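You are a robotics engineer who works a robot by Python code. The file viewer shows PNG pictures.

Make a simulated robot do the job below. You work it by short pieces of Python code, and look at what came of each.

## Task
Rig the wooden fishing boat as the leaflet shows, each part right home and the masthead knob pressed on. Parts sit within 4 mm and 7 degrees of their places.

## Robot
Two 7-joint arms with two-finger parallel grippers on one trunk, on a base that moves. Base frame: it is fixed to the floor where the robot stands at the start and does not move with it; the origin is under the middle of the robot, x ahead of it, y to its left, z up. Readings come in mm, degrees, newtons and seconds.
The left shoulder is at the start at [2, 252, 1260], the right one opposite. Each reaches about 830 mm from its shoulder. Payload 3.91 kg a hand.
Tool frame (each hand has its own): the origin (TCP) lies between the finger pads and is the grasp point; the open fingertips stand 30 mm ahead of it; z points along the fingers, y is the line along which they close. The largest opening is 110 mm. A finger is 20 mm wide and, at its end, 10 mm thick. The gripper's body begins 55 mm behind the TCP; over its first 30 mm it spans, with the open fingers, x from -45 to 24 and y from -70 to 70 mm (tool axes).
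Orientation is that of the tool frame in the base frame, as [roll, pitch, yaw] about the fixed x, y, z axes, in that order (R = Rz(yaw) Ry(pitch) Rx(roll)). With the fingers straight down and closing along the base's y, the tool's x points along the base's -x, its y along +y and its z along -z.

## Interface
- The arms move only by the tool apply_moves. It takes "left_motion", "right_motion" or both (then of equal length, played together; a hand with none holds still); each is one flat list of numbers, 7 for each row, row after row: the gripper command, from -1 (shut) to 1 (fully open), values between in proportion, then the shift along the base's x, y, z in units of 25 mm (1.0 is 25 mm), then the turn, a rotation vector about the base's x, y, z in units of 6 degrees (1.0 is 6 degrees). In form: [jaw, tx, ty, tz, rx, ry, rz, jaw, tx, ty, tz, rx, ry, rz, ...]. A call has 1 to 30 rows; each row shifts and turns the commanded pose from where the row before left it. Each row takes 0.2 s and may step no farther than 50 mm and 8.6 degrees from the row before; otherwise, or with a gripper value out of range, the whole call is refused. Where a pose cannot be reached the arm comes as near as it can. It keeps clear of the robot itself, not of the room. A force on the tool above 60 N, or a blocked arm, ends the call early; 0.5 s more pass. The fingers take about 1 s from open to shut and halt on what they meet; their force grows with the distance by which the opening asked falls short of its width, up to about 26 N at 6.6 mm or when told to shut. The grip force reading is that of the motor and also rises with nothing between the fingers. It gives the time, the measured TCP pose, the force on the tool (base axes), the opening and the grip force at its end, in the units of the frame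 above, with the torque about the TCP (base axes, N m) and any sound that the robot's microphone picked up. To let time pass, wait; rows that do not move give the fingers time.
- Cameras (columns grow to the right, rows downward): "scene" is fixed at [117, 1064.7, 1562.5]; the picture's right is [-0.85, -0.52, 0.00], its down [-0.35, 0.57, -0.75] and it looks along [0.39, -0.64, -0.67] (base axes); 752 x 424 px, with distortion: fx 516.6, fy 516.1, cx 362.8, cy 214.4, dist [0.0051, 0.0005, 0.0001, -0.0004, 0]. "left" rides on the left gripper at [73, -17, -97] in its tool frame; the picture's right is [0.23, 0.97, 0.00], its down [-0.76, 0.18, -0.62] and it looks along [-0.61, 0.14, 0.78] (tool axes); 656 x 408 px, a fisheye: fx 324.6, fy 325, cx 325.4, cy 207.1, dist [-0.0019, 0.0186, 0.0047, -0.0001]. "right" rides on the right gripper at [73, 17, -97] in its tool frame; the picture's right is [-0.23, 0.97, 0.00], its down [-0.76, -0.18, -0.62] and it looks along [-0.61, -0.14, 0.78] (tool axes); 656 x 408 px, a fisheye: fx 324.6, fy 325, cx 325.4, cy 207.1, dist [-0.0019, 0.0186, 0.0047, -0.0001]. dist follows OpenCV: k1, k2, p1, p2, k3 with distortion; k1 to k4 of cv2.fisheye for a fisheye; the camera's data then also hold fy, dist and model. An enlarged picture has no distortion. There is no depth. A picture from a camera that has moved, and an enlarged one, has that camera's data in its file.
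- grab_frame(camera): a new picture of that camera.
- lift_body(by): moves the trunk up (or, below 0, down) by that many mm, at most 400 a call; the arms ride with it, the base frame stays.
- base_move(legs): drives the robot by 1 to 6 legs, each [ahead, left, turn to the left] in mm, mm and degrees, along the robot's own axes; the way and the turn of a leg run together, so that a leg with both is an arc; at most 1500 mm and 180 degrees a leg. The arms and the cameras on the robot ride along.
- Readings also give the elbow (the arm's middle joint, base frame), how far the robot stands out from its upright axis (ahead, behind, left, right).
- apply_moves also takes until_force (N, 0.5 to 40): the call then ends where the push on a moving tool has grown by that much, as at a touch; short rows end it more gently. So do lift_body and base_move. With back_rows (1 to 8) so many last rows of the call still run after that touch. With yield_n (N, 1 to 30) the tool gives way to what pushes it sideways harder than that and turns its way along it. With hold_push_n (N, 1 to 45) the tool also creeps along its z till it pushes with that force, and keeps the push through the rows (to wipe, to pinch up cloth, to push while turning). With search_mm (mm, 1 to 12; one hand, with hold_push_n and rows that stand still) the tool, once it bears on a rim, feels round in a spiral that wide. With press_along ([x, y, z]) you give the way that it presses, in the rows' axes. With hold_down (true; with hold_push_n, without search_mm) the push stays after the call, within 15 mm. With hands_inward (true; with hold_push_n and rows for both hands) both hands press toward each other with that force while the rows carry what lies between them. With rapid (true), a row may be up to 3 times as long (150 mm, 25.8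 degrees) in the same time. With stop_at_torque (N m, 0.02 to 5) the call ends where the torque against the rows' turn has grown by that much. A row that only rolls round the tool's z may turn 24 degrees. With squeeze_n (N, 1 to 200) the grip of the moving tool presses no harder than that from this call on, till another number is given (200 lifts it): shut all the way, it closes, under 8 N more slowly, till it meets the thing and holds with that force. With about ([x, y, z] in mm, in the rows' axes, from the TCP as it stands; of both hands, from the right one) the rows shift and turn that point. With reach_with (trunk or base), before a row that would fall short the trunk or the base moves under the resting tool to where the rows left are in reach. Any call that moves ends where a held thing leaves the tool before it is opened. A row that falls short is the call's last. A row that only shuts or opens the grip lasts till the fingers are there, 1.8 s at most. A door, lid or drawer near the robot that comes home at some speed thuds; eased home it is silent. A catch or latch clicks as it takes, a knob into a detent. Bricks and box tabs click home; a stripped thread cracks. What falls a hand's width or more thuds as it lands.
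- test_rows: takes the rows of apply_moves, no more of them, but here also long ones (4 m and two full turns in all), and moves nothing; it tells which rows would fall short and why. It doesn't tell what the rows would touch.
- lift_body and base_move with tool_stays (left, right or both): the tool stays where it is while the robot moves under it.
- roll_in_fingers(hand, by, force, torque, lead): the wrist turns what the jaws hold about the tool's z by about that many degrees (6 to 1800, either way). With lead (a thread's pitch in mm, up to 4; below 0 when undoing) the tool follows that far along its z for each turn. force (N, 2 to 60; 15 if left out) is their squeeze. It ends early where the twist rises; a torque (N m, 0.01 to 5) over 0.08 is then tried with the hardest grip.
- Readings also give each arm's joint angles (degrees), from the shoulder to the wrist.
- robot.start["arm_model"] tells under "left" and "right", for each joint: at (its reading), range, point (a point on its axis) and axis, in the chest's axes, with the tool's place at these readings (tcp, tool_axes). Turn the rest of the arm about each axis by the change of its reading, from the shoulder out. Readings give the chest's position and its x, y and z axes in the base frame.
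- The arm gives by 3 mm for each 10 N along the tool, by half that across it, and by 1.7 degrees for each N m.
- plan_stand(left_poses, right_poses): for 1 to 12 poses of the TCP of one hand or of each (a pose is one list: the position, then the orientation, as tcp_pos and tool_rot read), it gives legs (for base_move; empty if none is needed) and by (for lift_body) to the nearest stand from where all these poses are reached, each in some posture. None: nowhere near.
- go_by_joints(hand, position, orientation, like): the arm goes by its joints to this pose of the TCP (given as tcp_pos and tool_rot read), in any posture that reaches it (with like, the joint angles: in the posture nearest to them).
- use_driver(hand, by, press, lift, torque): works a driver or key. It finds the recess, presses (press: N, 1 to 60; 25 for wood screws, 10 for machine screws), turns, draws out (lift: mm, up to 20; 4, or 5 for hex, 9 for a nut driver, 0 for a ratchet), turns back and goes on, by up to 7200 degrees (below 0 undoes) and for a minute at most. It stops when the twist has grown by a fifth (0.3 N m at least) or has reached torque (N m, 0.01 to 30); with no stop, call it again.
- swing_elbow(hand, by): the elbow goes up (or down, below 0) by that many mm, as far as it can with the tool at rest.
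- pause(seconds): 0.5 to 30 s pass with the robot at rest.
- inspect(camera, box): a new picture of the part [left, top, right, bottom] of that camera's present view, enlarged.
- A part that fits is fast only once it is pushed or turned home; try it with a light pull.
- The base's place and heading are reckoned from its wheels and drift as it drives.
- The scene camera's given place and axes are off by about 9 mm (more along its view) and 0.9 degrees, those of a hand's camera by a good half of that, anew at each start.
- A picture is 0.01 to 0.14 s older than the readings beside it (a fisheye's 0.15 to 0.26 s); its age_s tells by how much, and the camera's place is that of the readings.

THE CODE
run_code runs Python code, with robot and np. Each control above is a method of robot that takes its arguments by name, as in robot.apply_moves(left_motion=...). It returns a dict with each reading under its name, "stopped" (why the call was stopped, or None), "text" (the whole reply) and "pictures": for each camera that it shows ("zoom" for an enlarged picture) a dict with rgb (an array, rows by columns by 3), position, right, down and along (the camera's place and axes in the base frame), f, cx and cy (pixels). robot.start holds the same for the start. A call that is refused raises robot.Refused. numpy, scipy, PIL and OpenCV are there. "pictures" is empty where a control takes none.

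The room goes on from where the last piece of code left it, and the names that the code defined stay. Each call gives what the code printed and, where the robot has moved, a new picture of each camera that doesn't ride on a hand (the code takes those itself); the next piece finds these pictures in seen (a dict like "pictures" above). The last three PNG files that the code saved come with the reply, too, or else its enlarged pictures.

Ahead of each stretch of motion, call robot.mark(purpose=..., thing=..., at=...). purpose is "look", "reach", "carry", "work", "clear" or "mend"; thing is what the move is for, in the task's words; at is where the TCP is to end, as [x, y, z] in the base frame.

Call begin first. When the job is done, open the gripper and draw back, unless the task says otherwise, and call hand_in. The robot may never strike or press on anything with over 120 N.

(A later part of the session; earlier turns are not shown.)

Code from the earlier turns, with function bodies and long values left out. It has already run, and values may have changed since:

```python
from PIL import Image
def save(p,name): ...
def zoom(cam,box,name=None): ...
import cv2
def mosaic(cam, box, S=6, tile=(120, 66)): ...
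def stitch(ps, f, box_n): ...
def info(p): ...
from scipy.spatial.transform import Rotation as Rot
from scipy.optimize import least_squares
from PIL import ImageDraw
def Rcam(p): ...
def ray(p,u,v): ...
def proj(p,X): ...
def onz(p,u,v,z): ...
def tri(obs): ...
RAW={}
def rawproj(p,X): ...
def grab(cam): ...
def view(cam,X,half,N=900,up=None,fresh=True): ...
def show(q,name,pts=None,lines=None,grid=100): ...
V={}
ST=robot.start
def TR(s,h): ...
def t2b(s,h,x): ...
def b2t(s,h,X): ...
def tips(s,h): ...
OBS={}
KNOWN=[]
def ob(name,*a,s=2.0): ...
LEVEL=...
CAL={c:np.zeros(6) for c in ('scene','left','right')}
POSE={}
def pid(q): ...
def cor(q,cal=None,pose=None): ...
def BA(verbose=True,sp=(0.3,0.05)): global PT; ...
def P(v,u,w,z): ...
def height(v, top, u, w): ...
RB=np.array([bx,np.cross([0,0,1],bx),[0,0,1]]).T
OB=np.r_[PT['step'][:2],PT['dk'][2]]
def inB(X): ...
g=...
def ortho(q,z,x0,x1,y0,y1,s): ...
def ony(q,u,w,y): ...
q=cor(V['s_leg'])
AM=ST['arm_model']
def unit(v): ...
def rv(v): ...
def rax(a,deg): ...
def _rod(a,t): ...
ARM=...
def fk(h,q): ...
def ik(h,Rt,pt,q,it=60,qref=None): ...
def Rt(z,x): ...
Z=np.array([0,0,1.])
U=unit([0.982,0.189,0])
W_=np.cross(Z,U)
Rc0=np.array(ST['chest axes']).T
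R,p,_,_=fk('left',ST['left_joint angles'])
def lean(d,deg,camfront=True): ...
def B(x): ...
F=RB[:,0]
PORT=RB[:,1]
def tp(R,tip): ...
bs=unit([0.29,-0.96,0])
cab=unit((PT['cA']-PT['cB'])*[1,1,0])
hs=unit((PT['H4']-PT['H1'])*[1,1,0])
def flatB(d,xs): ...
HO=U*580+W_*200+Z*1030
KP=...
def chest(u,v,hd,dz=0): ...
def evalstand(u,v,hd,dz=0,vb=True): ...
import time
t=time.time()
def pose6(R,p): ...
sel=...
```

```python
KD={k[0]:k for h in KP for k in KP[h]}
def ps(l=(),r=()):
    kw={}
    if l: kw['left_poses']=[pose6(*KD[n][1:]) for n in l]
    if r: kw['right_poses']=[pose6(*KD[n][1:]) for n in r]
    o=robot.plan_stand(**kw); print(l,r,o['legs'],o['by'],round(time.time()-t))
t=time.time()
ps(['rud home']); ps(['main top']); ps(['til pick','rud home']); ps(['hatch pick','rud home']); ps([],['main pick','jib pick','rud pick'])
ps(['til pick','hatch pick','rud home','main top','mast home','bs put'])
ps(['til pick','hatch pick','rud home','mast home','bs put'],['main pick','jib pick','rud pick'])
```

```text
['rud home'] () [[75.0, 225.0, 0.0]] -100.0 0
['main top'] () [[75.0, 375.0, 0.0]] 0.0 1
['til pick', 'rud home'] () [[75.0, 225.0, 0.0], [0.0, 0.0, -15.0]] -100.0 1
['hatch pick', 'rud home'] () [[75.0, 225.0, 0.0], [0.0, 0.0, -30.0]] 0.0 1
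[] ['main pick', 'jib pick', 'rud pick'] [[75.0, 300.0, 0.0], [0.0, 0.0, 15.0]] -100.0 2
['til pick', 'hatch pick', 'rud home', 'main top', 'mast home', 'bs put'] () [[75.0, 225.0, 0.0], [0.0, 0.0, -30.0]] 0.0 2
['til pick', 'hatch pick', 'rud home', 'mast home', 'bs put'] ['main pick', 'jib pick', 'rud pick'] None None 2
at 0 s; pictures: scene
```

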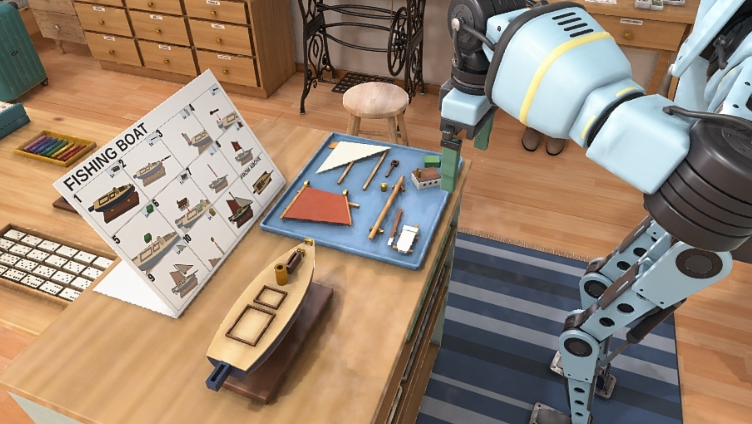

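```python
for q in V.values(): q['ep']=0
LAST=ST
def rep(r,hs=('left','right')):
    global LAST; LAST=r
    print('t',r['time'],'stopped',r['stopped'])
    for h in hs: print(' ',h,np.array(r[h+'_tcp_pos']),np.array(r[h+'_tool_rot']),'F',np.array(r[h+'_ft_force']),'w',r[h+'_gripper_width'],'g',r[h+'_grasp_force'],'q',np.round(r[h+'_joint angles']))
    ex=[l for l in r['text'].split('\n') if not l.startswith(('time','left_','right_','trunk','robot x','stands','chest'))]
    if ex: print('  ',ex)
robot.mark(purpose='reach',thing='rudder and bowsprit',at=[560,300,1083])
r=robot.base_move(legs=[[156,197,11]]); rep(r); print(r['text'])
```

```text
t 6.5 stopped stopped in leg 1: the robot was blocked (the scanner: something stands in the base's way); the commanded pose is now the measured one
  left [ 352.2  713.8 1143.3] [ 180.     0.1 -169.7] F [ 0.4  0.5 -0.1] w 110.1 g 0.1 q [  24.   91.   -4.  118.   97. -101.   28.]
  right [ 556.7  278.5 1085.2] [ 180.     0.  -169.8] F [-0.7 -1.   0.2] w 110.2 g 0.1 q [ 92.  11. -81.  89.  85. -98.  77.]
   ['stops so far: 1', "stopped in leg 1: the robot was blocked (the scanner: something stands in the base's way); the commanded pose is now the measured one"]
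time: 6.5
left_tcp_pos: [352.2, 713.8, 1143.3]
left_tool_rot: [180.0, 0.1, -169.7]
left_ft_force: [0.4, 0.5, -0.1]
left_ft_torque: [-0.03, 0.0, 0.0]
left_gripper_width: 110.1
left_grasp_force: 0.1
left_joint angles: [23.7, 90.8, -4.1, 118.0, 96.8, -100.9, 28.5]
left_elbow: [54.8, 780.5, 1271.4]
right_tcp_pos: [556.7, 278.5, 1085.2]
right_tool_rot: [180.0, 0.0, -169.8]
right_ft_force: [-0.7, -1.0, 0.2]
right_ft_torque: [0.02, 0.0, 0.0]
right_gripper_width: 110.2
right_grasp_force: 0.1
right_joint angles: [91.7, 11.2, -80.9, 88.8, 84.7, -97.9, 76.9]
right_elbow: [509.5, -21.6, 1233.7]
trunk travel left (down, up): [-514.0, 0.0]
robot x, y, heading: [134.6, 193.4, 10.3]
stands out: [477.0, 280.0, 650.0, 351.0]
chest position: [114.2, 195.8, 1262.0]
chest axes: [[0.9767, 0.1781, -0.1193], [-0.1794, 0.9838, 0.0], [0.1174, 0.0214, 0.9929]]
stops so far: 1
stopped in leg 1: the robot was blocked (the scanner: something stands in the base's way); the commanded pose is now the measured one
at 7 s; pictures: scene
```

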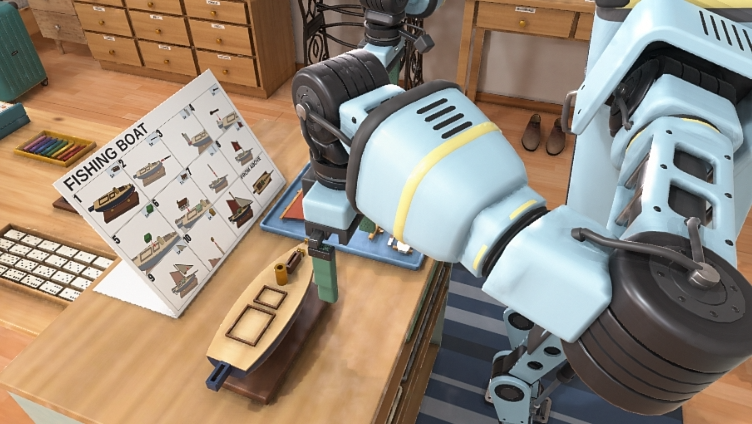

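```python
def vw(name,cam,X,half,N=900,file=None,**k):
    q=view(cam,X,half,N); q['ep']=1; q['st']=LAST; V[name]=q
    if file: show(cor(q),file,**k)
    return q
allp=np.array(list(PT.values()))
vw('r1','right',[500,270,835],190,1400,'a.png',pts=allp)
vw('l1','left',[510,700,925],190,1400,'b.png',pts=allp)
save(RAW['right'],'c.png')
```

```text
at 7 s; pictures: a.png, b.png, c.png
```

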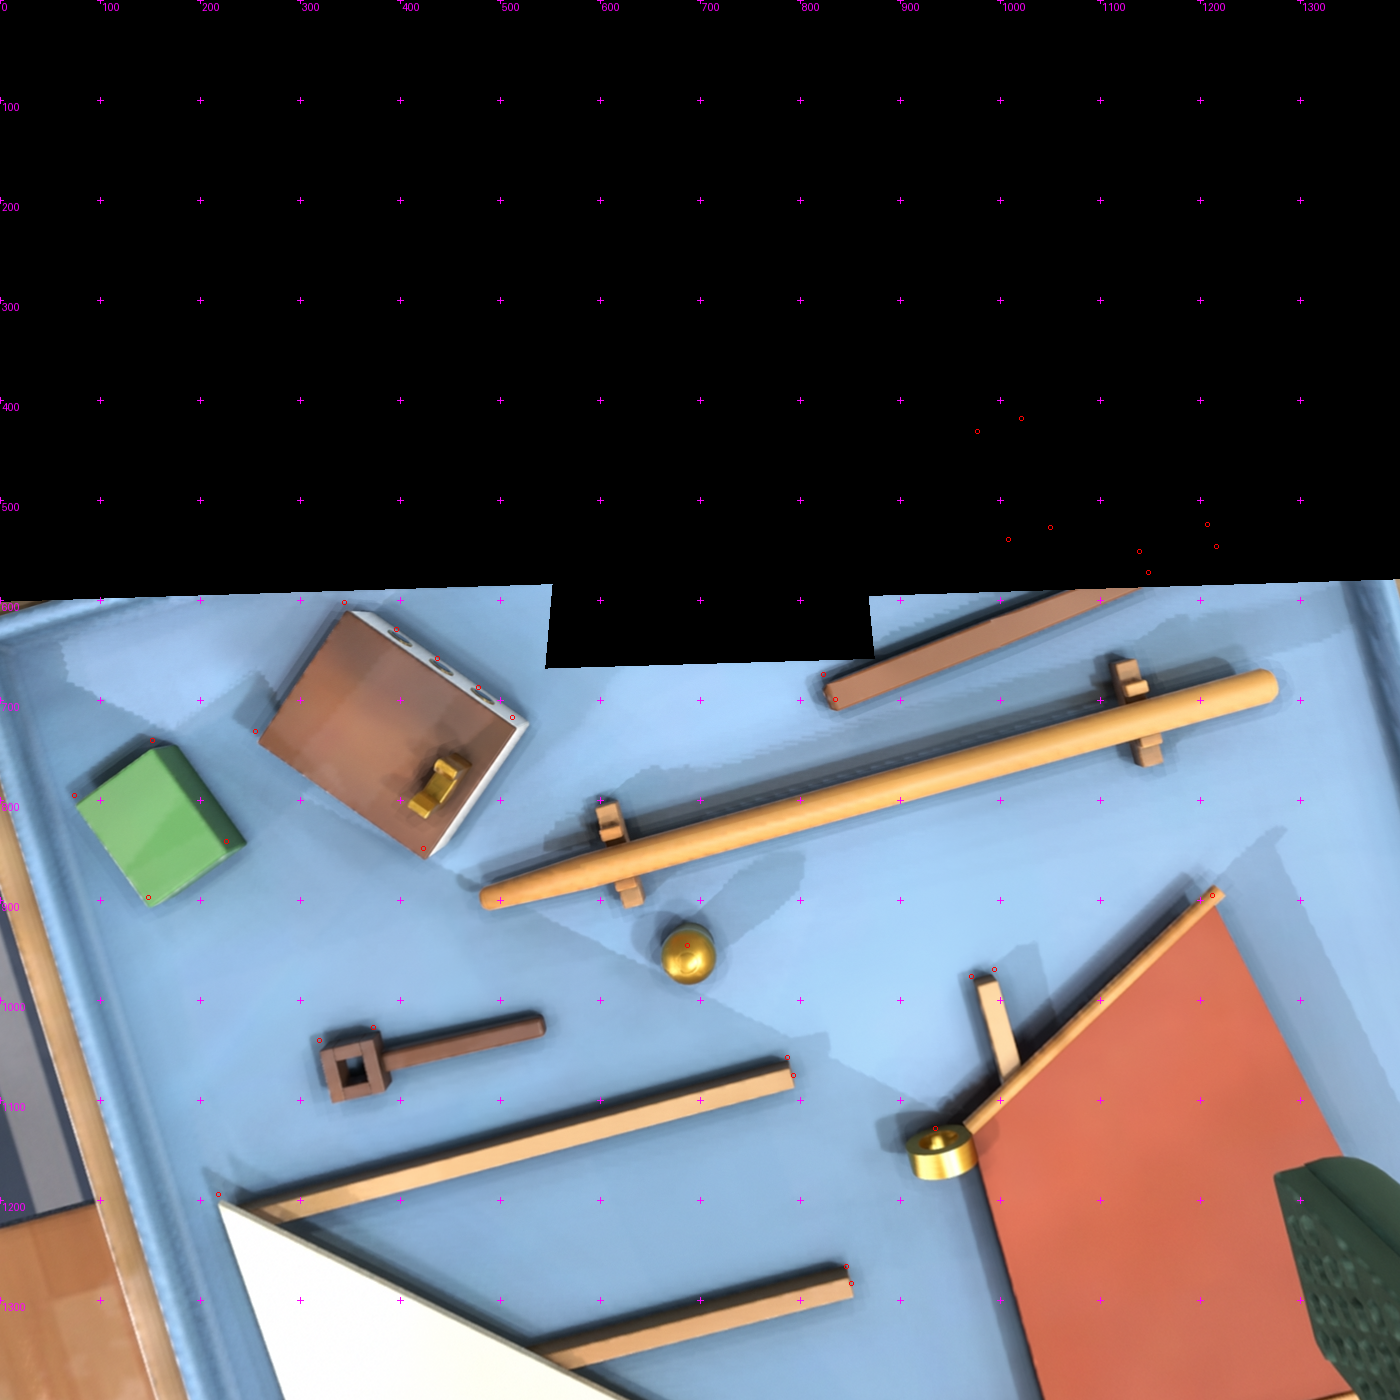

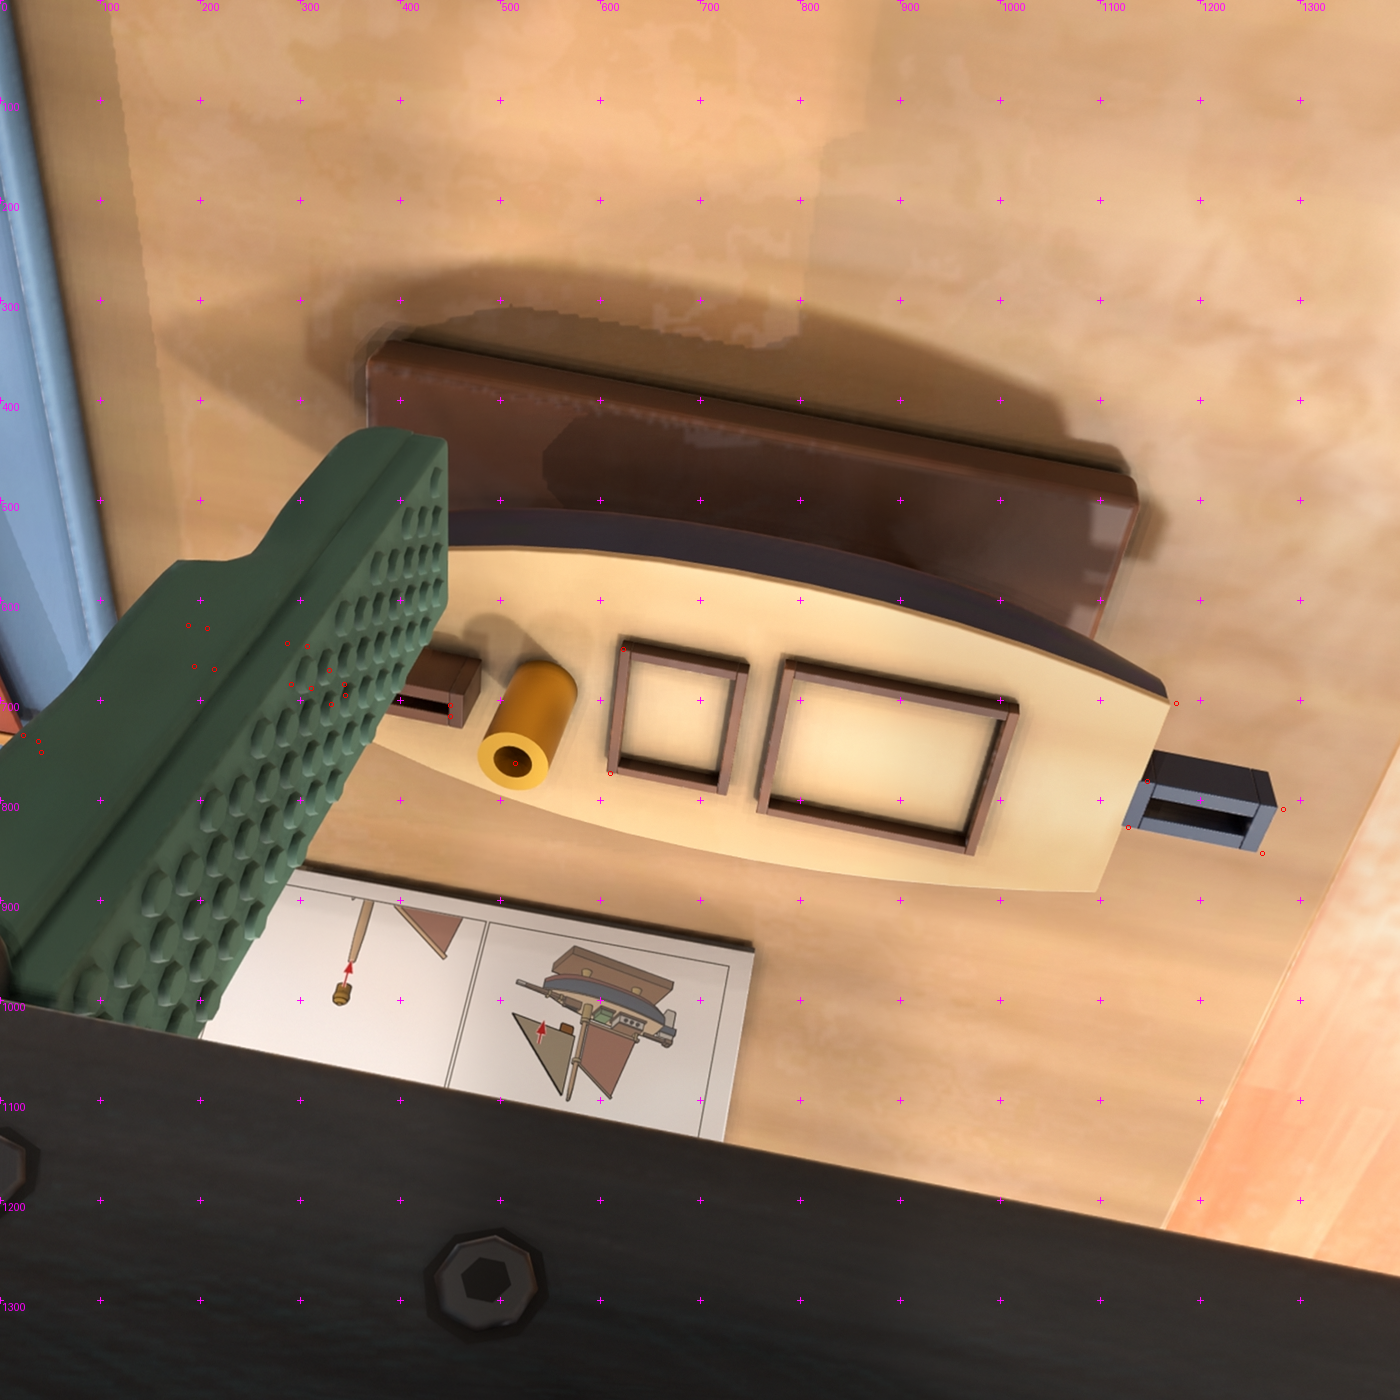

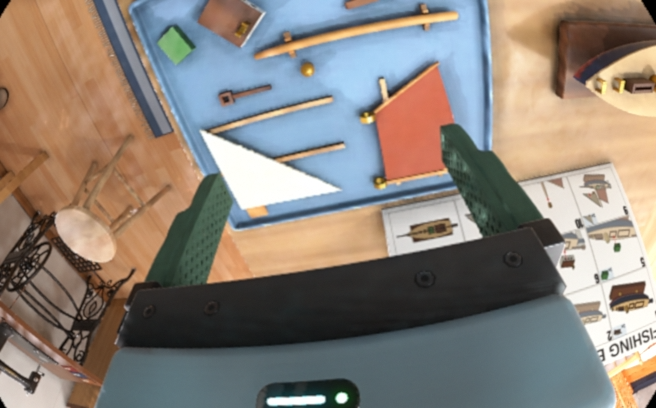

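```python
vw('r1j','right',[685,200,830],115,1200,'a.png')
vw('l1b','left',[510,760,922],110,1400,'b.png')
vw('r1b','right',[535,600,930],70,800,'c.png',pts=allp)
```

```text
at 7 s; pictures: a.png, b.png, c.png
```

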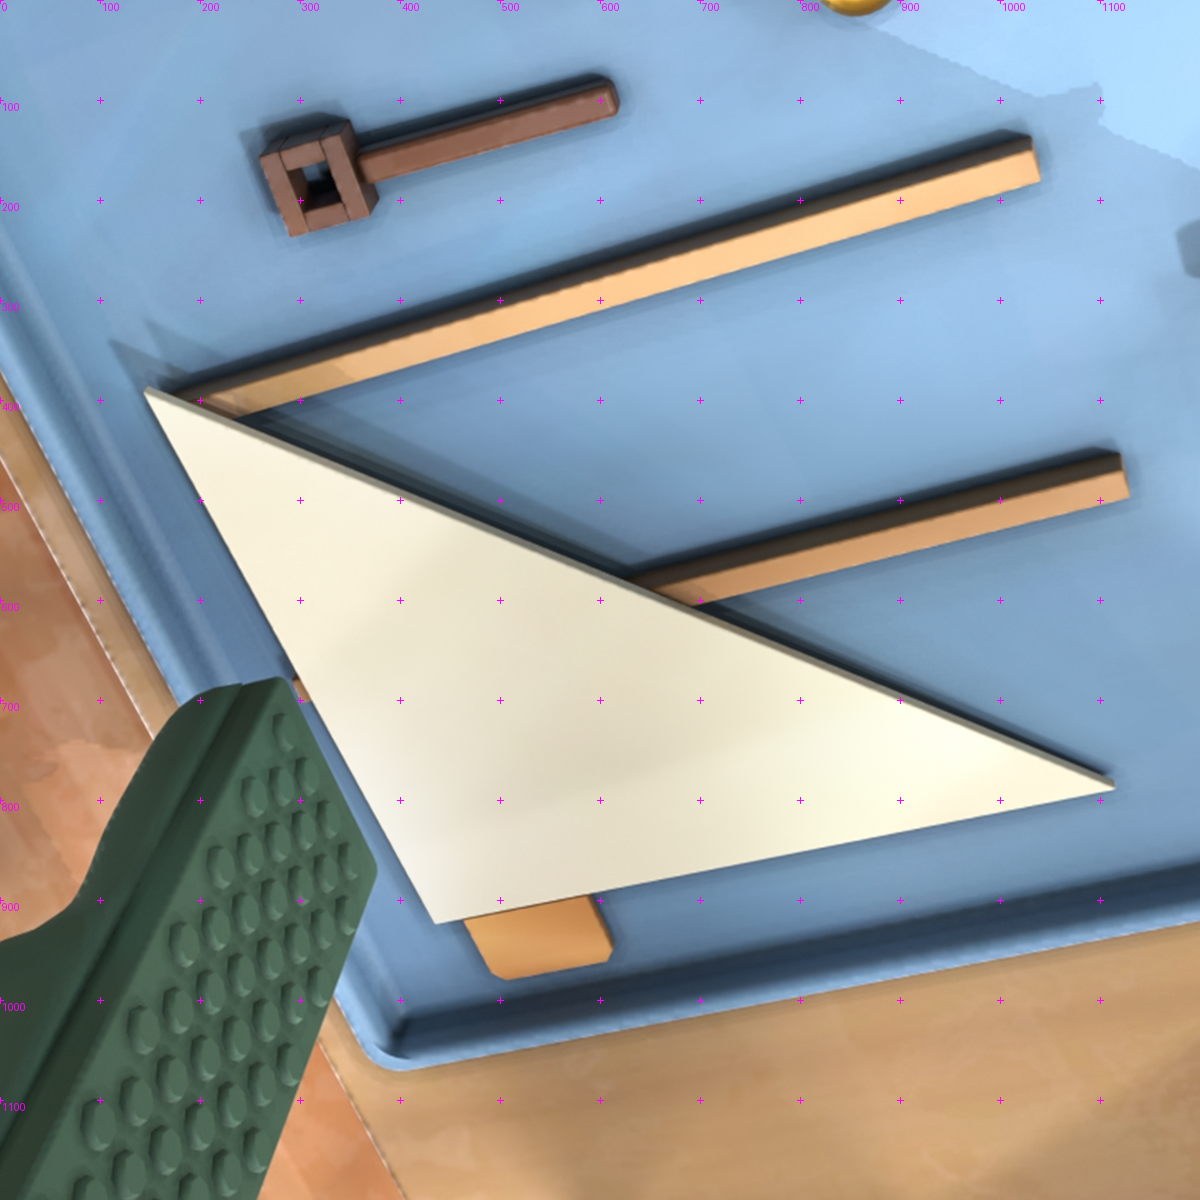

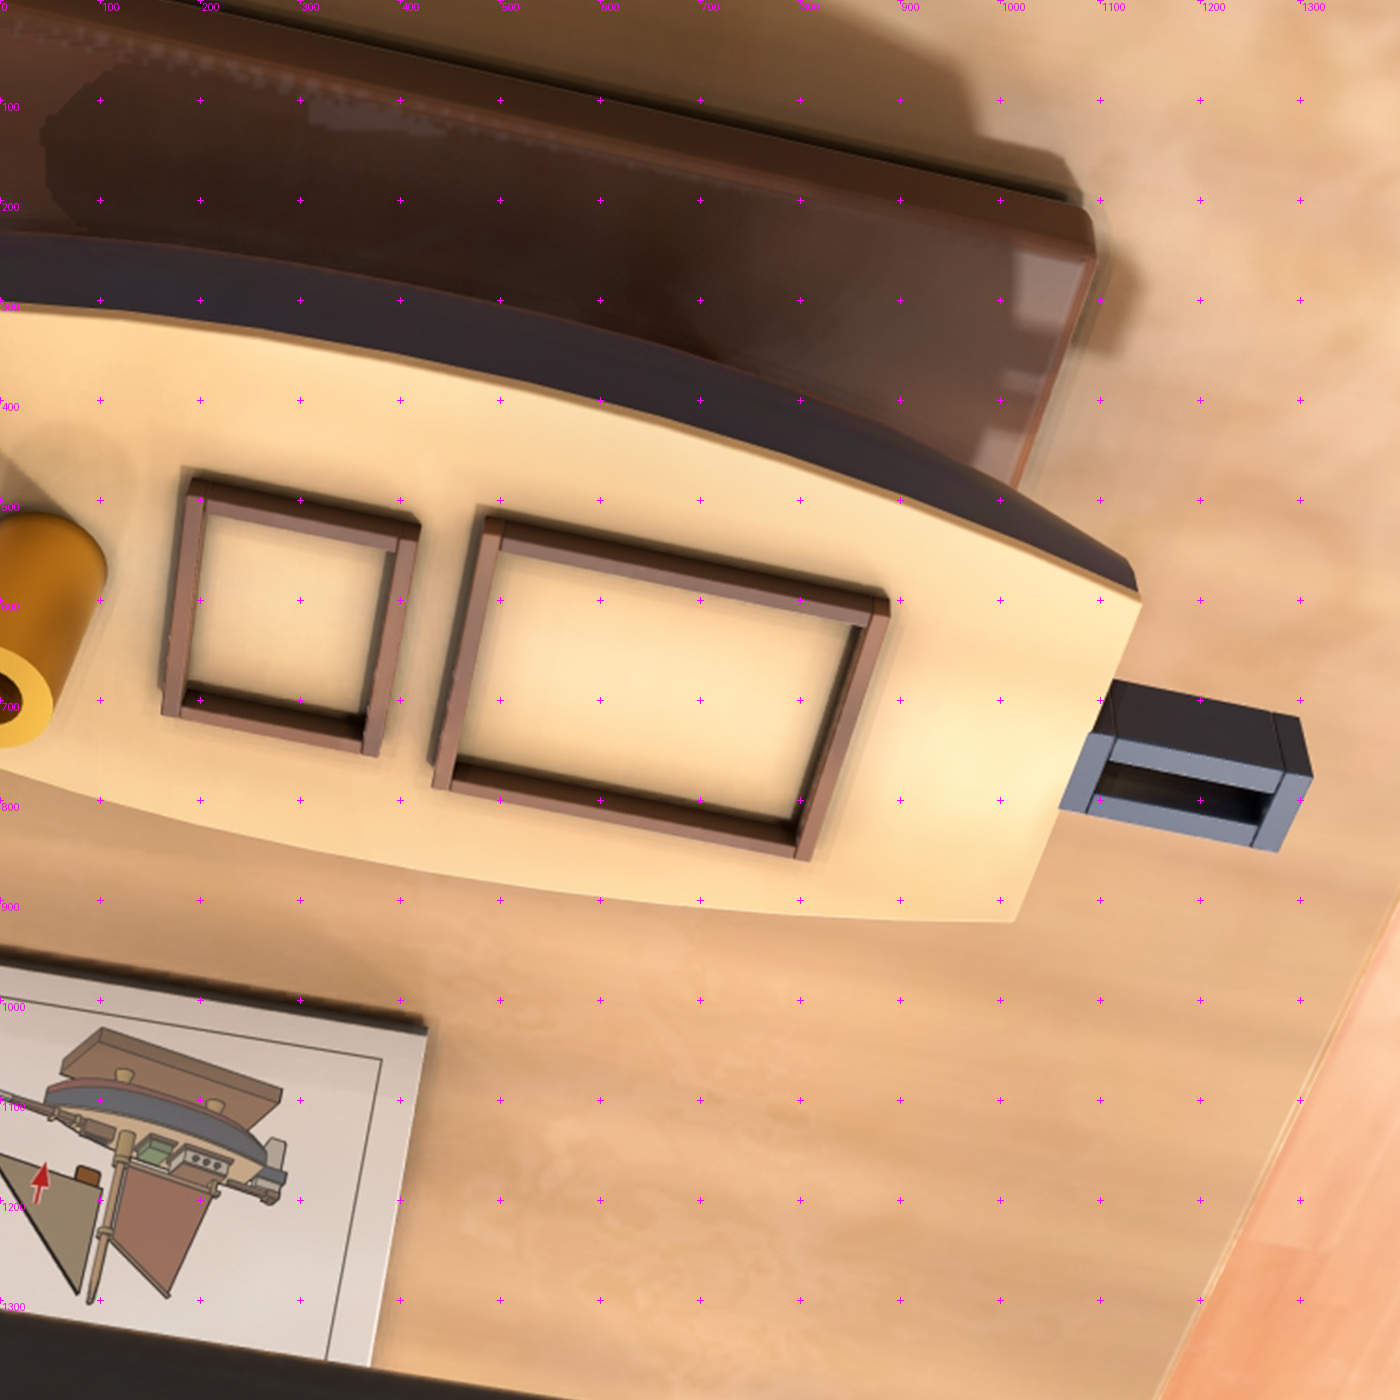

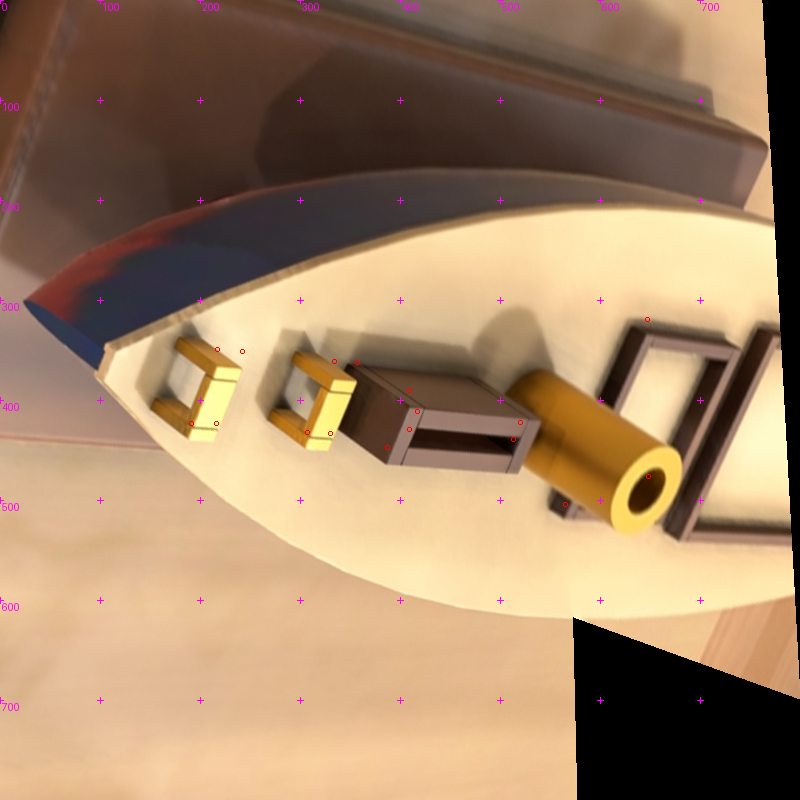

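```python
vw('s1f','scene',t2b(LAST,'left',[0,0,15]),60,900,'a.png',lines=tips(LAST,'left'))
vw('r1m','right',[635,385,833],100,1100,'b.png')
vw('r1t','right',[565,210,830],70,1100,'c.png')
```

```text
at 7 s; pictures: a.png, b.png, c.png
```

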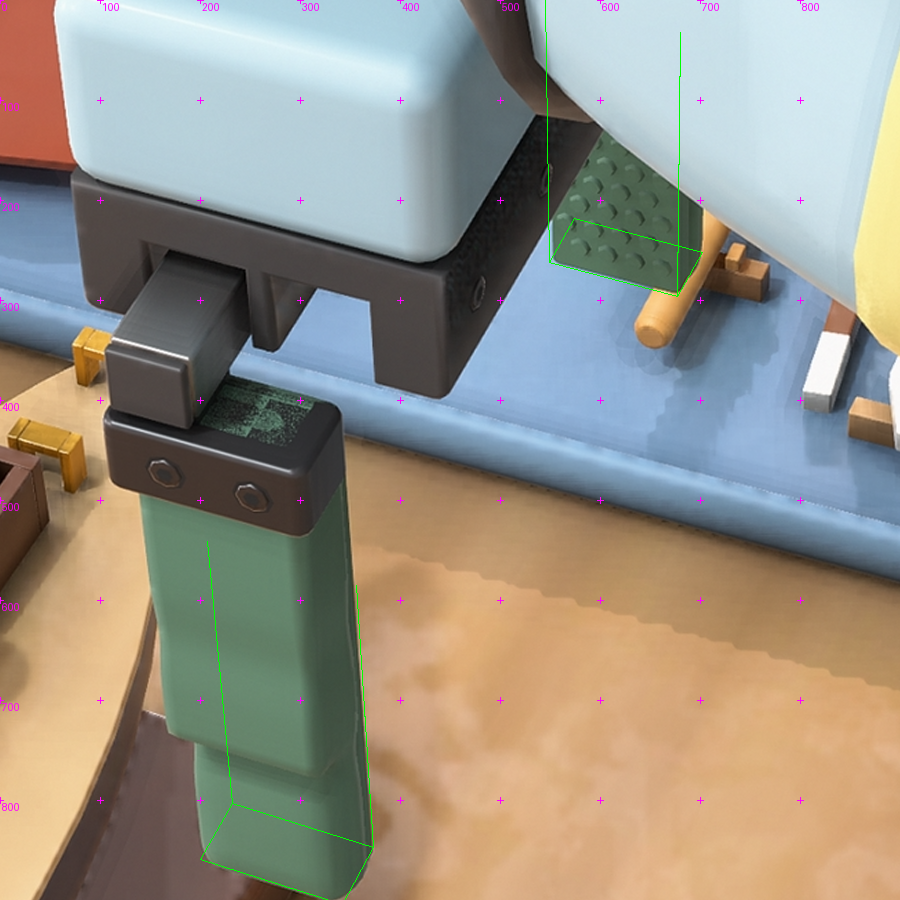

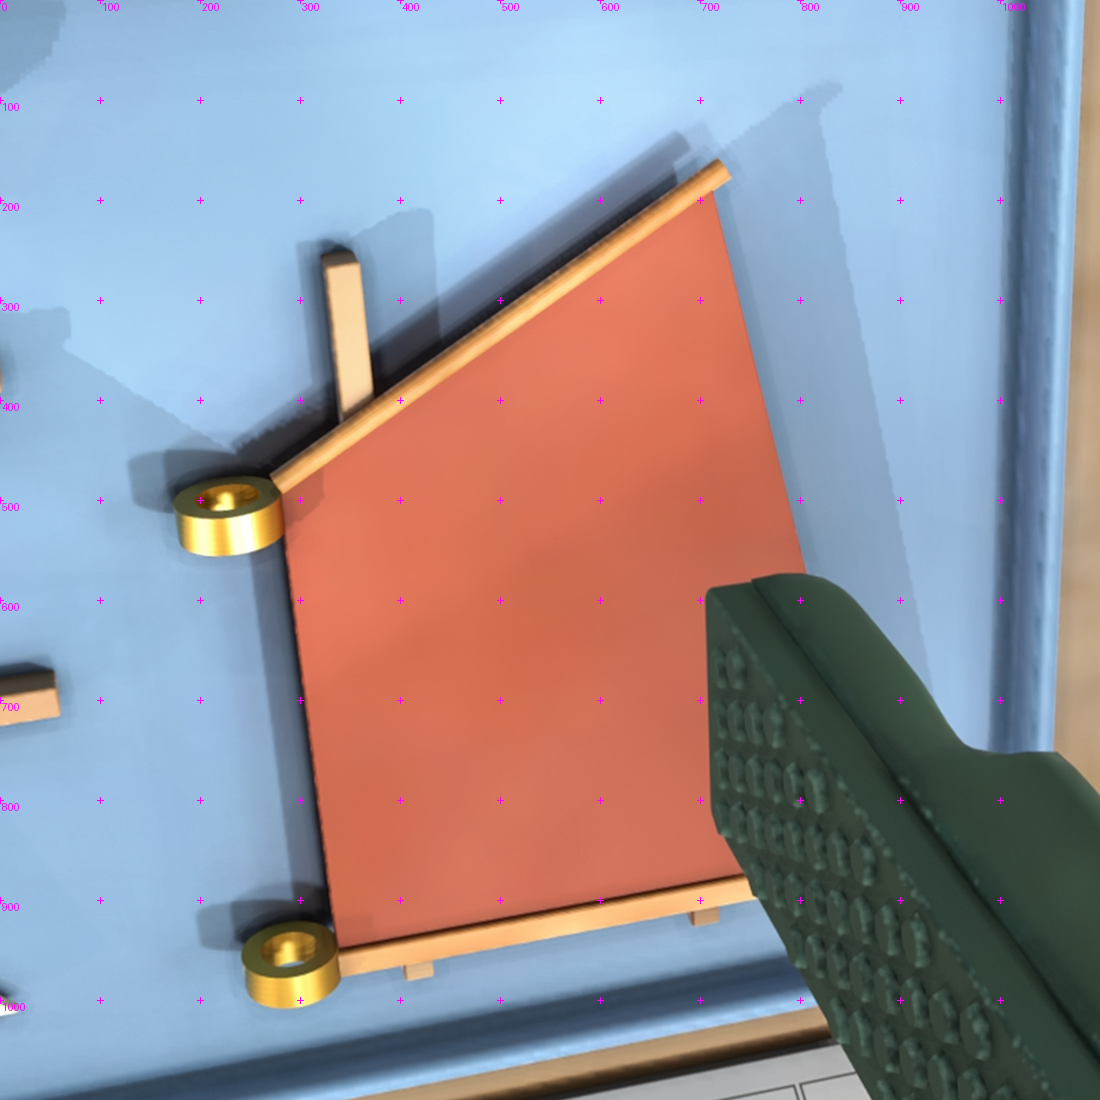

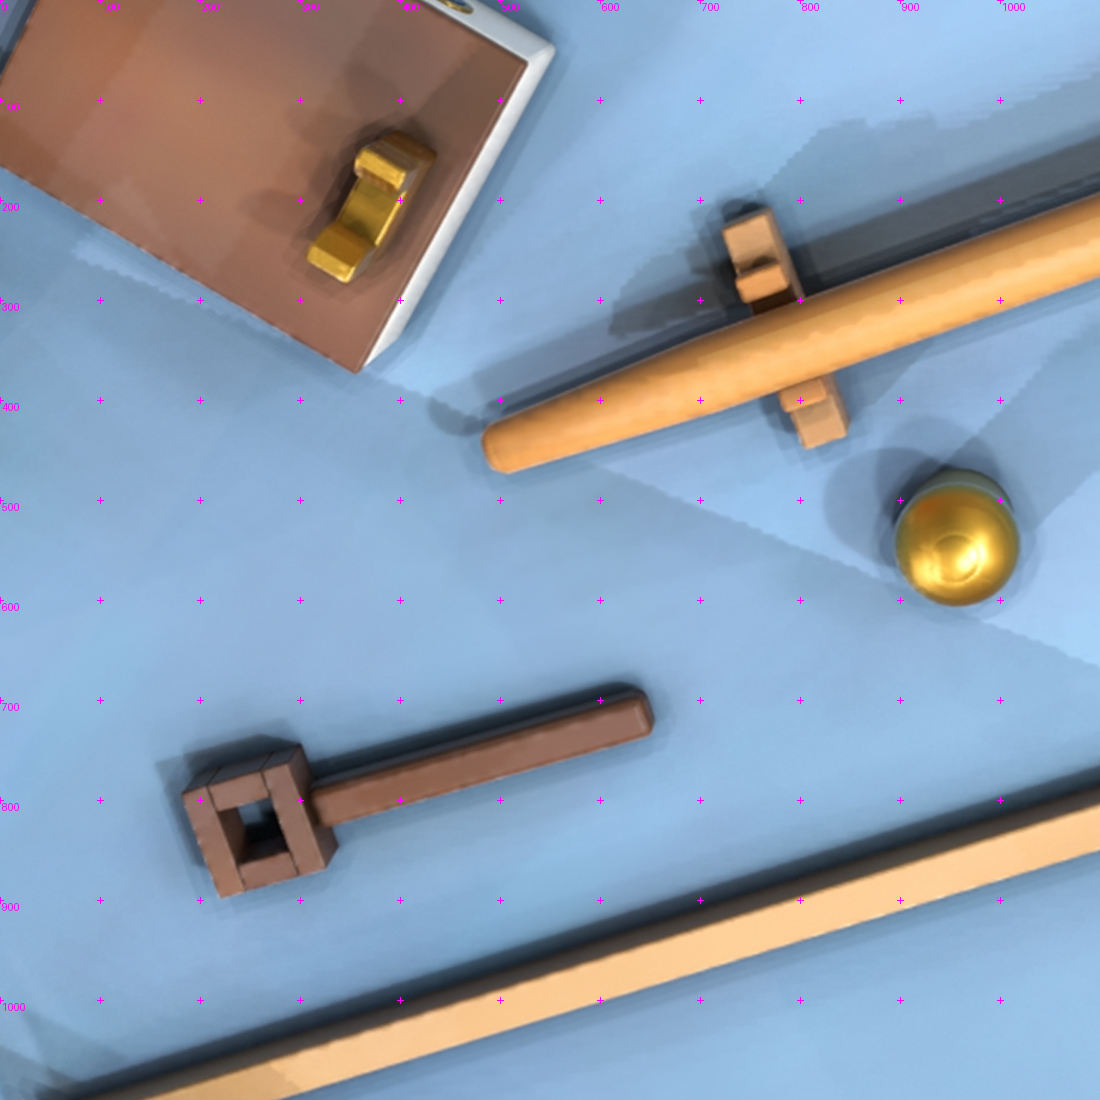

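```python
R='r1'
ob('cA',R,427,859);ob('cB',R,258,742);ob('cC',R,348,612);ob('cD',R,517,728);ob('H1',R,150,907);ob('H2',R,76,806);ob('H3',R,154,750);ob('H4',R,228,851)
ob('bh1',R,837,711);ob('bh2',R,826,686)
R='r1j'
ob('jhead',R,144,392);ob('jtack',R,1116,789);ob('jb11',R,1041,180);ob('jb12',R,1032,149);ob('jb21',R,1130,496);ob('jb22',R,1123,470)
ob('jclew',R,435,923,'s_jib',192,280);ob('jtab1',R,464,919,'s_jib',179,293);ob('jtab2',R,589,894,'s_jib',133,350)
R='r1m'
ob('peak',R,713,192);ob('mb1',R,323,267);ob('mb2',R,360,262);ob('ringG',R,227,497);ob('ringB',R,289,950);ob('mtack',R,337,949,'s_main',258,317,'r_main',281,727)
R='r1t'
ob('knob',R,957,544);ob('t1',R,182,795);ob('t2',R,290,764);ob('t3',R,326,868,'s_tray2',132,308);ob('t4',R,221,898,'s_tray2',158,268)
ob('ttip',R,646,716,'s_tray2',81,457,s=3)
ob('mtip',R,492,450,'s_tray2',278,458,'r_tray2',463,628,s=4);ob('mfoot','r1',1274,685,'s_tray1',294,552,'l_tray1',655,577,s=4)
L='l1b';S='s_stern'
ob('tr1',L,1059,808);ob('tr2',L,1089,732);ob('tr3',L,1313,776);ob('tr4',L,1277,852);ob('dk',L,1142,603);ob('dk2',L,1014,922,S,246,512)
ob('sf1',L,161,714,S,660,32);ob('sf2',L,188,494,S,831,95);ob('sf3',L,421,541,S,748,210);ob('sf4',L,378,757,S,576,144)
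ob('lf1',L,432,787,S,536,167);ob('lf2',L,483,532,S,742,248);ob('lf3',L,891,616,S,584,468);ob('lf4',L,810,861,S,375,381)
ob('rs1',L,1094,792,S,355,584);ob('rs2',L,1106,760,S,386,598);ob('rs3',L,1274,794,S,306,704);ob('rs4',L,1260,826,S,275,689)
ob('step','l1',513,761,'r1b',647,490,s=1)
R='r1b'
ob('ha1',R,190,441);ob('ha2',R,216,366);ob('ha3',R,241,368);ob('ha4',R,214,441);ob('hb1',R,307,450);ob('hb2',R,333,378);ob('hb3',R,356,380);ob('hb4',R,329,450);ob('js1',R,387,464);ob('js2',R,408,406)
ob('js3',R,541,422,'l_bow',549,470,'l1',463,696);ob('js4',R,518,473,'l_bow',536,508,'l1',461,728)
LEVEL+= [['sf1','sf2','sf3','sf4','lf1','lf2','lf3','lf4'],['dk','dk2'],['tr1','rs1','rs2','rs3','rs4'],['js1','js3','js4'],['clew','mtack']]
KNOWN.append(('s1f',553,264,t2b(LAST,'left',[-9.7,-55,29.8]),0.5)); KNOWN.append(('s1f',677,294,t2b(LAST,'left',[9.7,-55,29.8]),0.5))
EPO=np.zeros(3); _cor0=cor
def epx(X,e): return (np.asarray(X)-[135,193,0])@rax(Z,e[2]).T+[135+e[0],193+e[1],0]
def cor(q,cal=None,pose=None,e=None):
    p=_cor0(q,cal,pose); e=EPO if e is None else e
    if q.get('ep')==0 and q['cam']!='scene':
        Rz=rax(Z,e[2]); p.update(position=epx(p['position'],e),right=Rz@p['right'],down=Rz@p['down'],along=Rz@p['along'])
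    return p
from scipy.sparse import lil_matrix
def BA(verbose=1,sp=(0.4,0.08)):
    global PT,EPO
    names=[n for n in OBS if len(OBS[n])>1]; cams=list(CAL)
    vs=sorted({o[0] for n in names for o in OBS[n]}|{k[0] for k in KNOWN})
    pids=sorted({pid(V[v]) for v in vs if pid(V[v])})
    X0=[tri([(cor(V[v]),u,w) for v,u,w,s in OBS[n]])[0] for n in names]
    x0=np.r_[np.concatenate([CAL[c] for c in cams]),EPO,np.concatenate([POSE.get(p,np.zeros(6)) for p in pids]),np.ravel(X0)]
    idx={n:i for i,n in enumerate(names)}; k0=21+6*len(pids)
    byv={v:[(idx[n],u,w,s) for n in names for vv,u,w,s in OBS[n] if vv==v] for v in vs}
    byv={v:np.array(a) for v,a in byv.items() if a}
    lv=[[idx[n] for n in g if n in idx] for g in LEVEL]
    def un(x): return {c:x[6*i:6*i+6] for i,c in enumerate(cams)},x[18:21],{p:x[21+6*i:27+6*i] for i,p in enumerate(pids)},x[k0:].reshape(-1,3)
    cache={}
    def res(x):
        cal,e,pose,X=un(x); key=x[:k0].tobytes()
        if cache.get('k')!=key:
            cache['k']=key; cache['q']={v:cor(V[v],cal,pose,e) for v in vs}; cache['R']={v:Rcam(cache['q'][v]) for v in vs}
        q=cache['q']; r=[]
        def pj(v,P):
            c=(P-q[v]['position'])@cache['R'][v]; return c[...,:2]/c[...,2:]*q[v]['f']+[q[v]['cx'],q[v]['cy']]
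        for v,a in byv.items(): r.append(((pj(v,X[a[:,0].astype(int)])-a[:,1:3])/a[:,3:4]).ravel())
        for v,u,w,P,s in KNOWN:
            if V[v]['ep']==0: P=epx(P,e)
            r.append((pj(v,P)-[u,w])*np.linalg.norm(P-q[v]['position'])/q[v]['f']/s)
        for g in lv:
            z=X[g,2]; r.append((z-z.mean())/0.15)
        for c in cams: r.append(cal[c]/(np.array([6,6,10,.6,.6,.6]) if c=='scene' else np.array([3,3,5,.35,.35,.35])))
        r.append(e/[4,4,.5])
        for p in pids: r.append(pose[p]/np.repeat(sp,3))
        return np.concatenate(r)
    s=least_squares(res,x0,loss='soft_l1',f_scale=2.0,max_nfev=8,x_scale='jac')
    cal,EPO,pose,X=un(s.x); CAL.update(cal); POSE.update(pose); PT=dict(zip(names,X))
    if verbose:
        C=np.linalg.inv(s.jac.T@s.jac); sd=np.sqrt(np.diag(C))
        for i,c in enumerate(cams): print(c,np.round(CAL[c],2),'sd',np.round(sd[6*i:6*i+6],2))
        print('EPO',EPO,sd[18:21],'rms',np.sqrt(np.mean(s.fun**2)),'pt sd',np.round(sd[k0:].reshape(-1,3).mean(0),2))
        for p in pids: print(p[0],np.array(p[1:]),POSE[p])
        for n in names:
            e=[np.round(proj(cor(V[v]),PT[n])-[u,w],0).tolist() for v,u,w,_ in OBS[n]]
            if verbose>1 or np.abs(e).max()>4: print(n,np.round(PT[n],1),e)
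t=time.time(); BA(1); print(time.time()-t)
def boat():
    global RB,OB,F,PORT
    a=np.mean([PT[n] for n in ('ha1','ha2','ha3','ha4')],0); b=np.mean([PT[n] for n in ('rs1','rs2','rs3','rs4')],0)
    F=unit((a-b)*[1,1,0]); PORT=np.cross(Z,F); RB=np.array([F,PORT,Z]).T
    OB=b+F*((PT['step']-b)@F); OB[2]=PT['dk'][2]; print('boat',OB,np.degrees(np.arctan2(F[1],F[0])))
boat()
def uvz(X): X=np.asarray(X); return np.array([X@U,X@W_,X[2]])
for n in PT: print(n,inB(PT[n]) if PT[n][2]>900 else (PT[n],uvz(PT[n])[:2]))
```

```text
scene [ 6.25 -1.14 -6.68  0.1  -0.77  0.06] sd [1.28 1.15 1.95 0.09 0.1  0.12]
left [-0.89 -0.07  1.64  0.19  0.11  0.12] sd [0.5  0.54 0.6  0.14 0.12 0.09]
right [-1.82  1.49 -8.29  0.54 -0.06  0.39] sd [0.46 0.52 0.65 0.15 0.1  0.09]
EPO [ 0.27 -0.   -0.02] [0.83 0.75 0.09] rms 0.5266954106157089 pt sd [0.92 0.85 0.93]
left [ 235.3  450.  1239.1] [ 0.1   0.02 -0.24 -0.01  0.   -0.02]
left [ 281.7  684.2 1238.2] [-0.13  0.16  0.4   0.03 -0.01  0.07]
right [ 358.1   20.4 1181.2] [ 0.17 -0.06  0.22  0.02 -0.03 -0.02]
right [ 481.6  284.4 1182.7] [-0.71 -0.14 -0.46 -0.04  0.21  0.03]
tr2 [492.2 820.  919.2] [[1.0, 1.0], [-5.0, 1.0], [2.0, 0.0]]
3.609812021255493
boat [526.23 658.69 919.01] -80.93603421052018
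rh1 (array([457.49, 356.45, 840.28]), array([516.61, 263.56]))
rh2 (array([427.91, 350.5 , 840.24]), array([486.44, 263.31]))
rh3 (array([425.57, 362.26, 840.27]), array([486.36, 275.3 ]))
rh4 (array([455.4 , 367.9 , 840.25]), array([516.73, 275.2 ]))
bw1 (array([469.46, 396.04, 830.02]), array([535.85, 300.17]))
bw2 (array([463.55, 394.15, 829.78]), array([529.69, 299.44]))
bw3 (array([457.62, 413.45, 829.33]), array([527.52, 319.51]))
bw4 (array([463.8 , 415.38, 829.21]), array([533.94, 320.23]))
bh1 (array([497.24, 307.03, 831.94]), array([546.31, 207.52]))
bh2 (array([489.93, 304.34, 831.96]), array([538.62, 206.26]))
mb1 (array([578.3 , 339.28, 829.36]), array([632.  , 223.87]))
mb2 (array([576.99, 345.65, 829.46]), array([631.92, 230.37]))
cA (array([527.39, 191.69, 845.94]), array([554.11,  88.56]))
cB (array([491.85, 148.93, 845.96]), array([511.14,  53.28]))
cC (array([459.03, 176.67, 845.98]), array([484.15,  86.73]))
cD (array([493.98, 219.28, 845.94]), array([526.52, 121.97]))
p1 (array([485.02, 208.7 , 835.45]), array([515.72, 113.28]))
p2 (array([475.93, 198.02, 835.45]), array([504.77, 104.51]))
p3 (array([467.04, 187.24, 835.44]), array([494.01,  95.6 ]))
H1 (array([536.19, 110.1 , 836.92]), array([547.33,   6.78]))
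H2 (array([506.02,  91.81, 836.93]), array([514.25,  -5.48]))
H3 (array([492.2 , 116.01, 836.97]), array([505.25,  20.89]))
H4 (array([522.27, 133.81, 836.91]), array([538.15,  32.69]))
t1 (array([583.02, 151.42, 829.73]), array([601.13,  38.51]))
t2 (array([580.5 , 167.34, 829.97]), array([601.66,  54.62]))
knob (array([562.32, 259.95, 834.21]), array([601.31, 148.99]))
clew (array([692.7 , 461.05, 833.99]), array([767.35, 321.82]))
peak (array([559.8 , 406.01, 833.9 ]), array([626.45, 292.9 ]))
be1 (array([696.4 , 469.58, 835.98]), array([772.6, 329.5]))
be2 (array([691.92, 467.89, 834.96]), array([767.88, 328.69]))
jtack (array([732.18, 292.55, 825.03]), array([774.28, 148.89]))
jb21 (array([664.59, 298.28, 829.42]), array([708.98, 167.3 ]))
jb22 (array([659.49, 297.21, 829.38]), array([703.78, 167.21]))
jb11 (array([603.09, 286.53, 829.44]), array([646.37, 167.38]))
jb12 (array([597.68, 285.35, 829.44]), array([640.84, 167.25]))
ringG (array([619.84, 325.2 , 832.96]), array([670.13, 202.19]))
ringB (array([714.47, 343.03, 833.04]), array([766.42, 201.82]))
jhead (array([621.41, 122.01, 838.99]), array([633.27,   2.36]))
step [-0.   -0.05 34.06]
js1 [55.46  5.63 17.79]
js2 [55.97 -5.7  17.8 ]
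sl1 [51.65  1.76 17.79]
sl2 [51.79 -1.89 17.8 ]
sl3 [22.2  -1.78 17.81]
sl4 [22.17  1.9  17.82]
ha1 [97.37  6.96 11.22]
ha2 [98.08 -6.72 11.3 ]
ha3 [92.48 -6.93 11.32]
ha4 [91.85  6.69 11.23]
hb1 [69.44  6.91 11.23]
hb2 [70.09 -6.99 11.28]
hb3 [64.35 -7.19 11.3 ]
hb4 [63.8   6.65 11.24]
sf1 [-20.79  21.37   4.18]
sf2 [-20.8  -21.28   4.19]
tr1 [-164.72    8.17   -0.1 ]
tr2 [-164.64   -8.23    0.17]
tr3 [-201.7    -8.1     0.16]
tr4 [-201.75    8.11    0.13]
dk [-164.64  -34.05    0.  ]
jclew (array([758.71, 145.92, 823.96]), array([772.62,  -0.1 ]))
jtab1 (array([758.27, 152.56, 823.71]), array([773.44,   6.5 ]))
jtab2 (array([752.78, 181.58, 824.38]), array([773.53,  36.03]))
mtack (array([713.45, 352.75, 833.95]), array([767.26, 211.55]))
t3 (array([595.77, 169.21, 829.78]), array([617.01,  53.56]))
t4 (array([598.19, 153.73, 829.77]), array([616.47,  37.9 ]))
ttip (array([581.34, 215.5 , 826.25]), array([611.59, 101.75]))
mtip (array([541.59, 204.1 , 834.91]), array([570.4 ,  98.06]))
mfoot (array([499.35, 424.07, 836.92]), array([570.49, 322.06]))
dk2 [-164.68   33.62   -0.06]
sf3 [-55.66 -21.33   4.26]
sf4 [-55.45  21.32   4.25]
lf1 [-64.74  25.47   4.25]
lf2 [-64.54 -25.19   4.25]
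lf3 [-127.06  -25.24    4.28]
lf4 [-127.35   25.47    4.24]
rs1 [-168.98    3.41    0.03]
rs2 [-168.76   -3.66    0.02]
rs3 [-196.92   -3.45    0.02]
rs4 [-197.08    3.7     0.03]
js3 [18.1  -5.53 17.82]
js4 [18.26  5.45 17.83]
at 7 s; pictures: none, as the robot has not moved
```

```python
from scipy.spatial.transform import Slerp
JAW={'left':110.,'right':110.}
def dense(h,wps,v=38,w=7.6,rnd=1.5,start=None):
    R0,p0=start or TR(LAST,h); Rs=[R0];ps=[p0];js=[JAW[h]];s=[0.]
    for wp in wps:
        R=Rs[-1] if wp[0] is None else wp[0]; p=np.asarray(wp[1],float); j=wp[2] if len(wp)>2 and wp[2] is not None else js[-1]
        vv=wp[3] if len(wp)>3 else v
        c=max(np.linalg.norm(p-ps[-1])/vv,np.degrees(Rot.from_matrix(R@Rs[-1].T).magnitude())/w,1e-3)
        Rs.append(R);ps.append(p);js.append(j);s.append(s[-1]+c)
    s=np.array(s);ps=np.array(ps);sl=Slerp(s,Rot.from_matrix(np.array(Rs)));S=s[-1]
    def at(x):
        ww=min(rnd,x,S-x); xs=np.clip(x+np.linspace(-ww,ww,9),0,S)
        return sl(xs).mean().as_matrix(),np.array([np.interp(xs,s,ps[:,i]).mean() for i in range(3)]),float(np.interp(x,s,js))
    return at,S
def ease(N):
    k=np.arange(N)+.5; vel=np.minimum(1,np.minimum(k/1.6,(N-k)/2.0)); return np.r_[0,np.cumsum(vel)]/vel.sum(),vel.sum()
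def rows_for(at,S,N=None,pre=0,post=0):
    if N is None:
        N=1
        while ease(N)[1]<S: N+=1
    e=ease(N)[0]; P=[at(x*S) for x in e]; rows=[]
    for a,b in zip(P[:-1],P[1:]):
        rows.append([b[2]/55-1,*((b[1]-a[1])/25),*(np.degrees(Rot.from_matrix(b[0]@a[0].T).as_rotvec())/6)])
    rows=[[P[0][2]/55-1]+[0]*6]*pre+rows+[[P[-1][2]/55-1]+[0]*6]*post
    return np.array(rows,float),P
def build(left=None,right=None,dl=0,dr=0,hold=0,sync=True,**k):
    D={h:dense(h,w,**k) for h,w in (('left',left),('right',right)) if w}
    dly={'left':dl,'right':dr}
    n={h:len(rows_for(*D[h])[0]) for h in D}; N=max(n[h]+dly[h] for h in D)
    out={}
    for h in D:
        nn=N-dly[h] if (sync and dly[h]==max(dly[x] for x in D)) else n[h]
        out[h]=rows_for(*D[h],N=nn,pre=dly[h],post=N-dly[h]-nn+hold)[0]
    return out
def kw(rows,a=0,b=None): return {h+'_motion':[float(x) for x in np.clip(r[a:b],[-1]+[-99]*6,[1]+[99]*6).ravel()] for h,r in rows.items()}
def test(rows):
    N=len(next(iter(rows.values())))
    if N>30:
        m=int(np.ceil(N/30)); rr={}
        for h,r in rows.items():
            o=[]
            for i in range(0,N,m):
                c=r[i:i+m]; Rr=Rot.identity()
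                for x in c: Rr=Rot.from_rotvec(np.radians(x[4:]*6))*Rr
                o.append([c[-1,0],*c[:,1:4].sum(0),*(np.degrees(Rr.as_rotvec())/6)])
            rr[h]=np.array(o)
        rows=rr
    print(N,'rows:',robot.test_rows(**kw(rows))['text'])
def run(rows,**opt):
    N=len(next(iter(rows.values()))); n=int(np.ceil(N/30)); cuts=np.linspace(0,N,n+1).round().astype(int)
    for a,b in zip(cuts[:-1],cuts[1:]):
        r=robot.apply_moves(**kw(rows,a,b),**opt)
        for h in rows: JAW[h]=(rows[h][b-1,0]+1)*55
        if r['stopped']: break
    rep(r,tuple(rows)); return r
def X_(u,v,z): return U*u+W_*v+Z*z
for u,w in [(400,207),(650,198),(683,210),(688,293),(595,332),(400,336)]: print('blade',uvz(P('l_tray1',u,w,836.5)))
print('head bottom',height('s_tray1',PT['rh3'],771,526),height('r_tray1',PT['rh1'],348,322))
print('blade top',uvz(tri([(cor(V['l_tray1']),688,293),(cor(V['r_tray1']),641,276),(cor(V['s_tray1']),581,668)])[0]))
print('peg',uvz(tri([(cor(V['l_tray1']),252,254),(cor(V['r_tray1']),339,249),(cor(V['s_tray1']),757,408)])[0]),uvz(tri([(cor(V['l_tray1']),249,226),(cor(V['r_tray1']),342,218),(cor(V['s_tray1']),786,414)])[0]))
Rr=lean(-W_,0)
rows=build(right=[(Rr,X_(501.5,305,831+30+55),45)]); test(rows)
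```

```text
blade [488.48 280.63 836.5 ]
blade [488.48 328.03 836.5 ]
blade [491.09 333.9  836.5 ]
blade [507.9  333.49 836.5 ]
blade [515.56 315.15 836.5 ]
blade [515.48 276.84 836.5 ]
head bottom 829.9863290450934 828.7461692379281
blade top [507.27 333.58 837.69]
peg [496.69 250.49 837.62] [490.77 250.38 837.35]
14 rows: every row is in reach
at 7 s; pictures: scene
```

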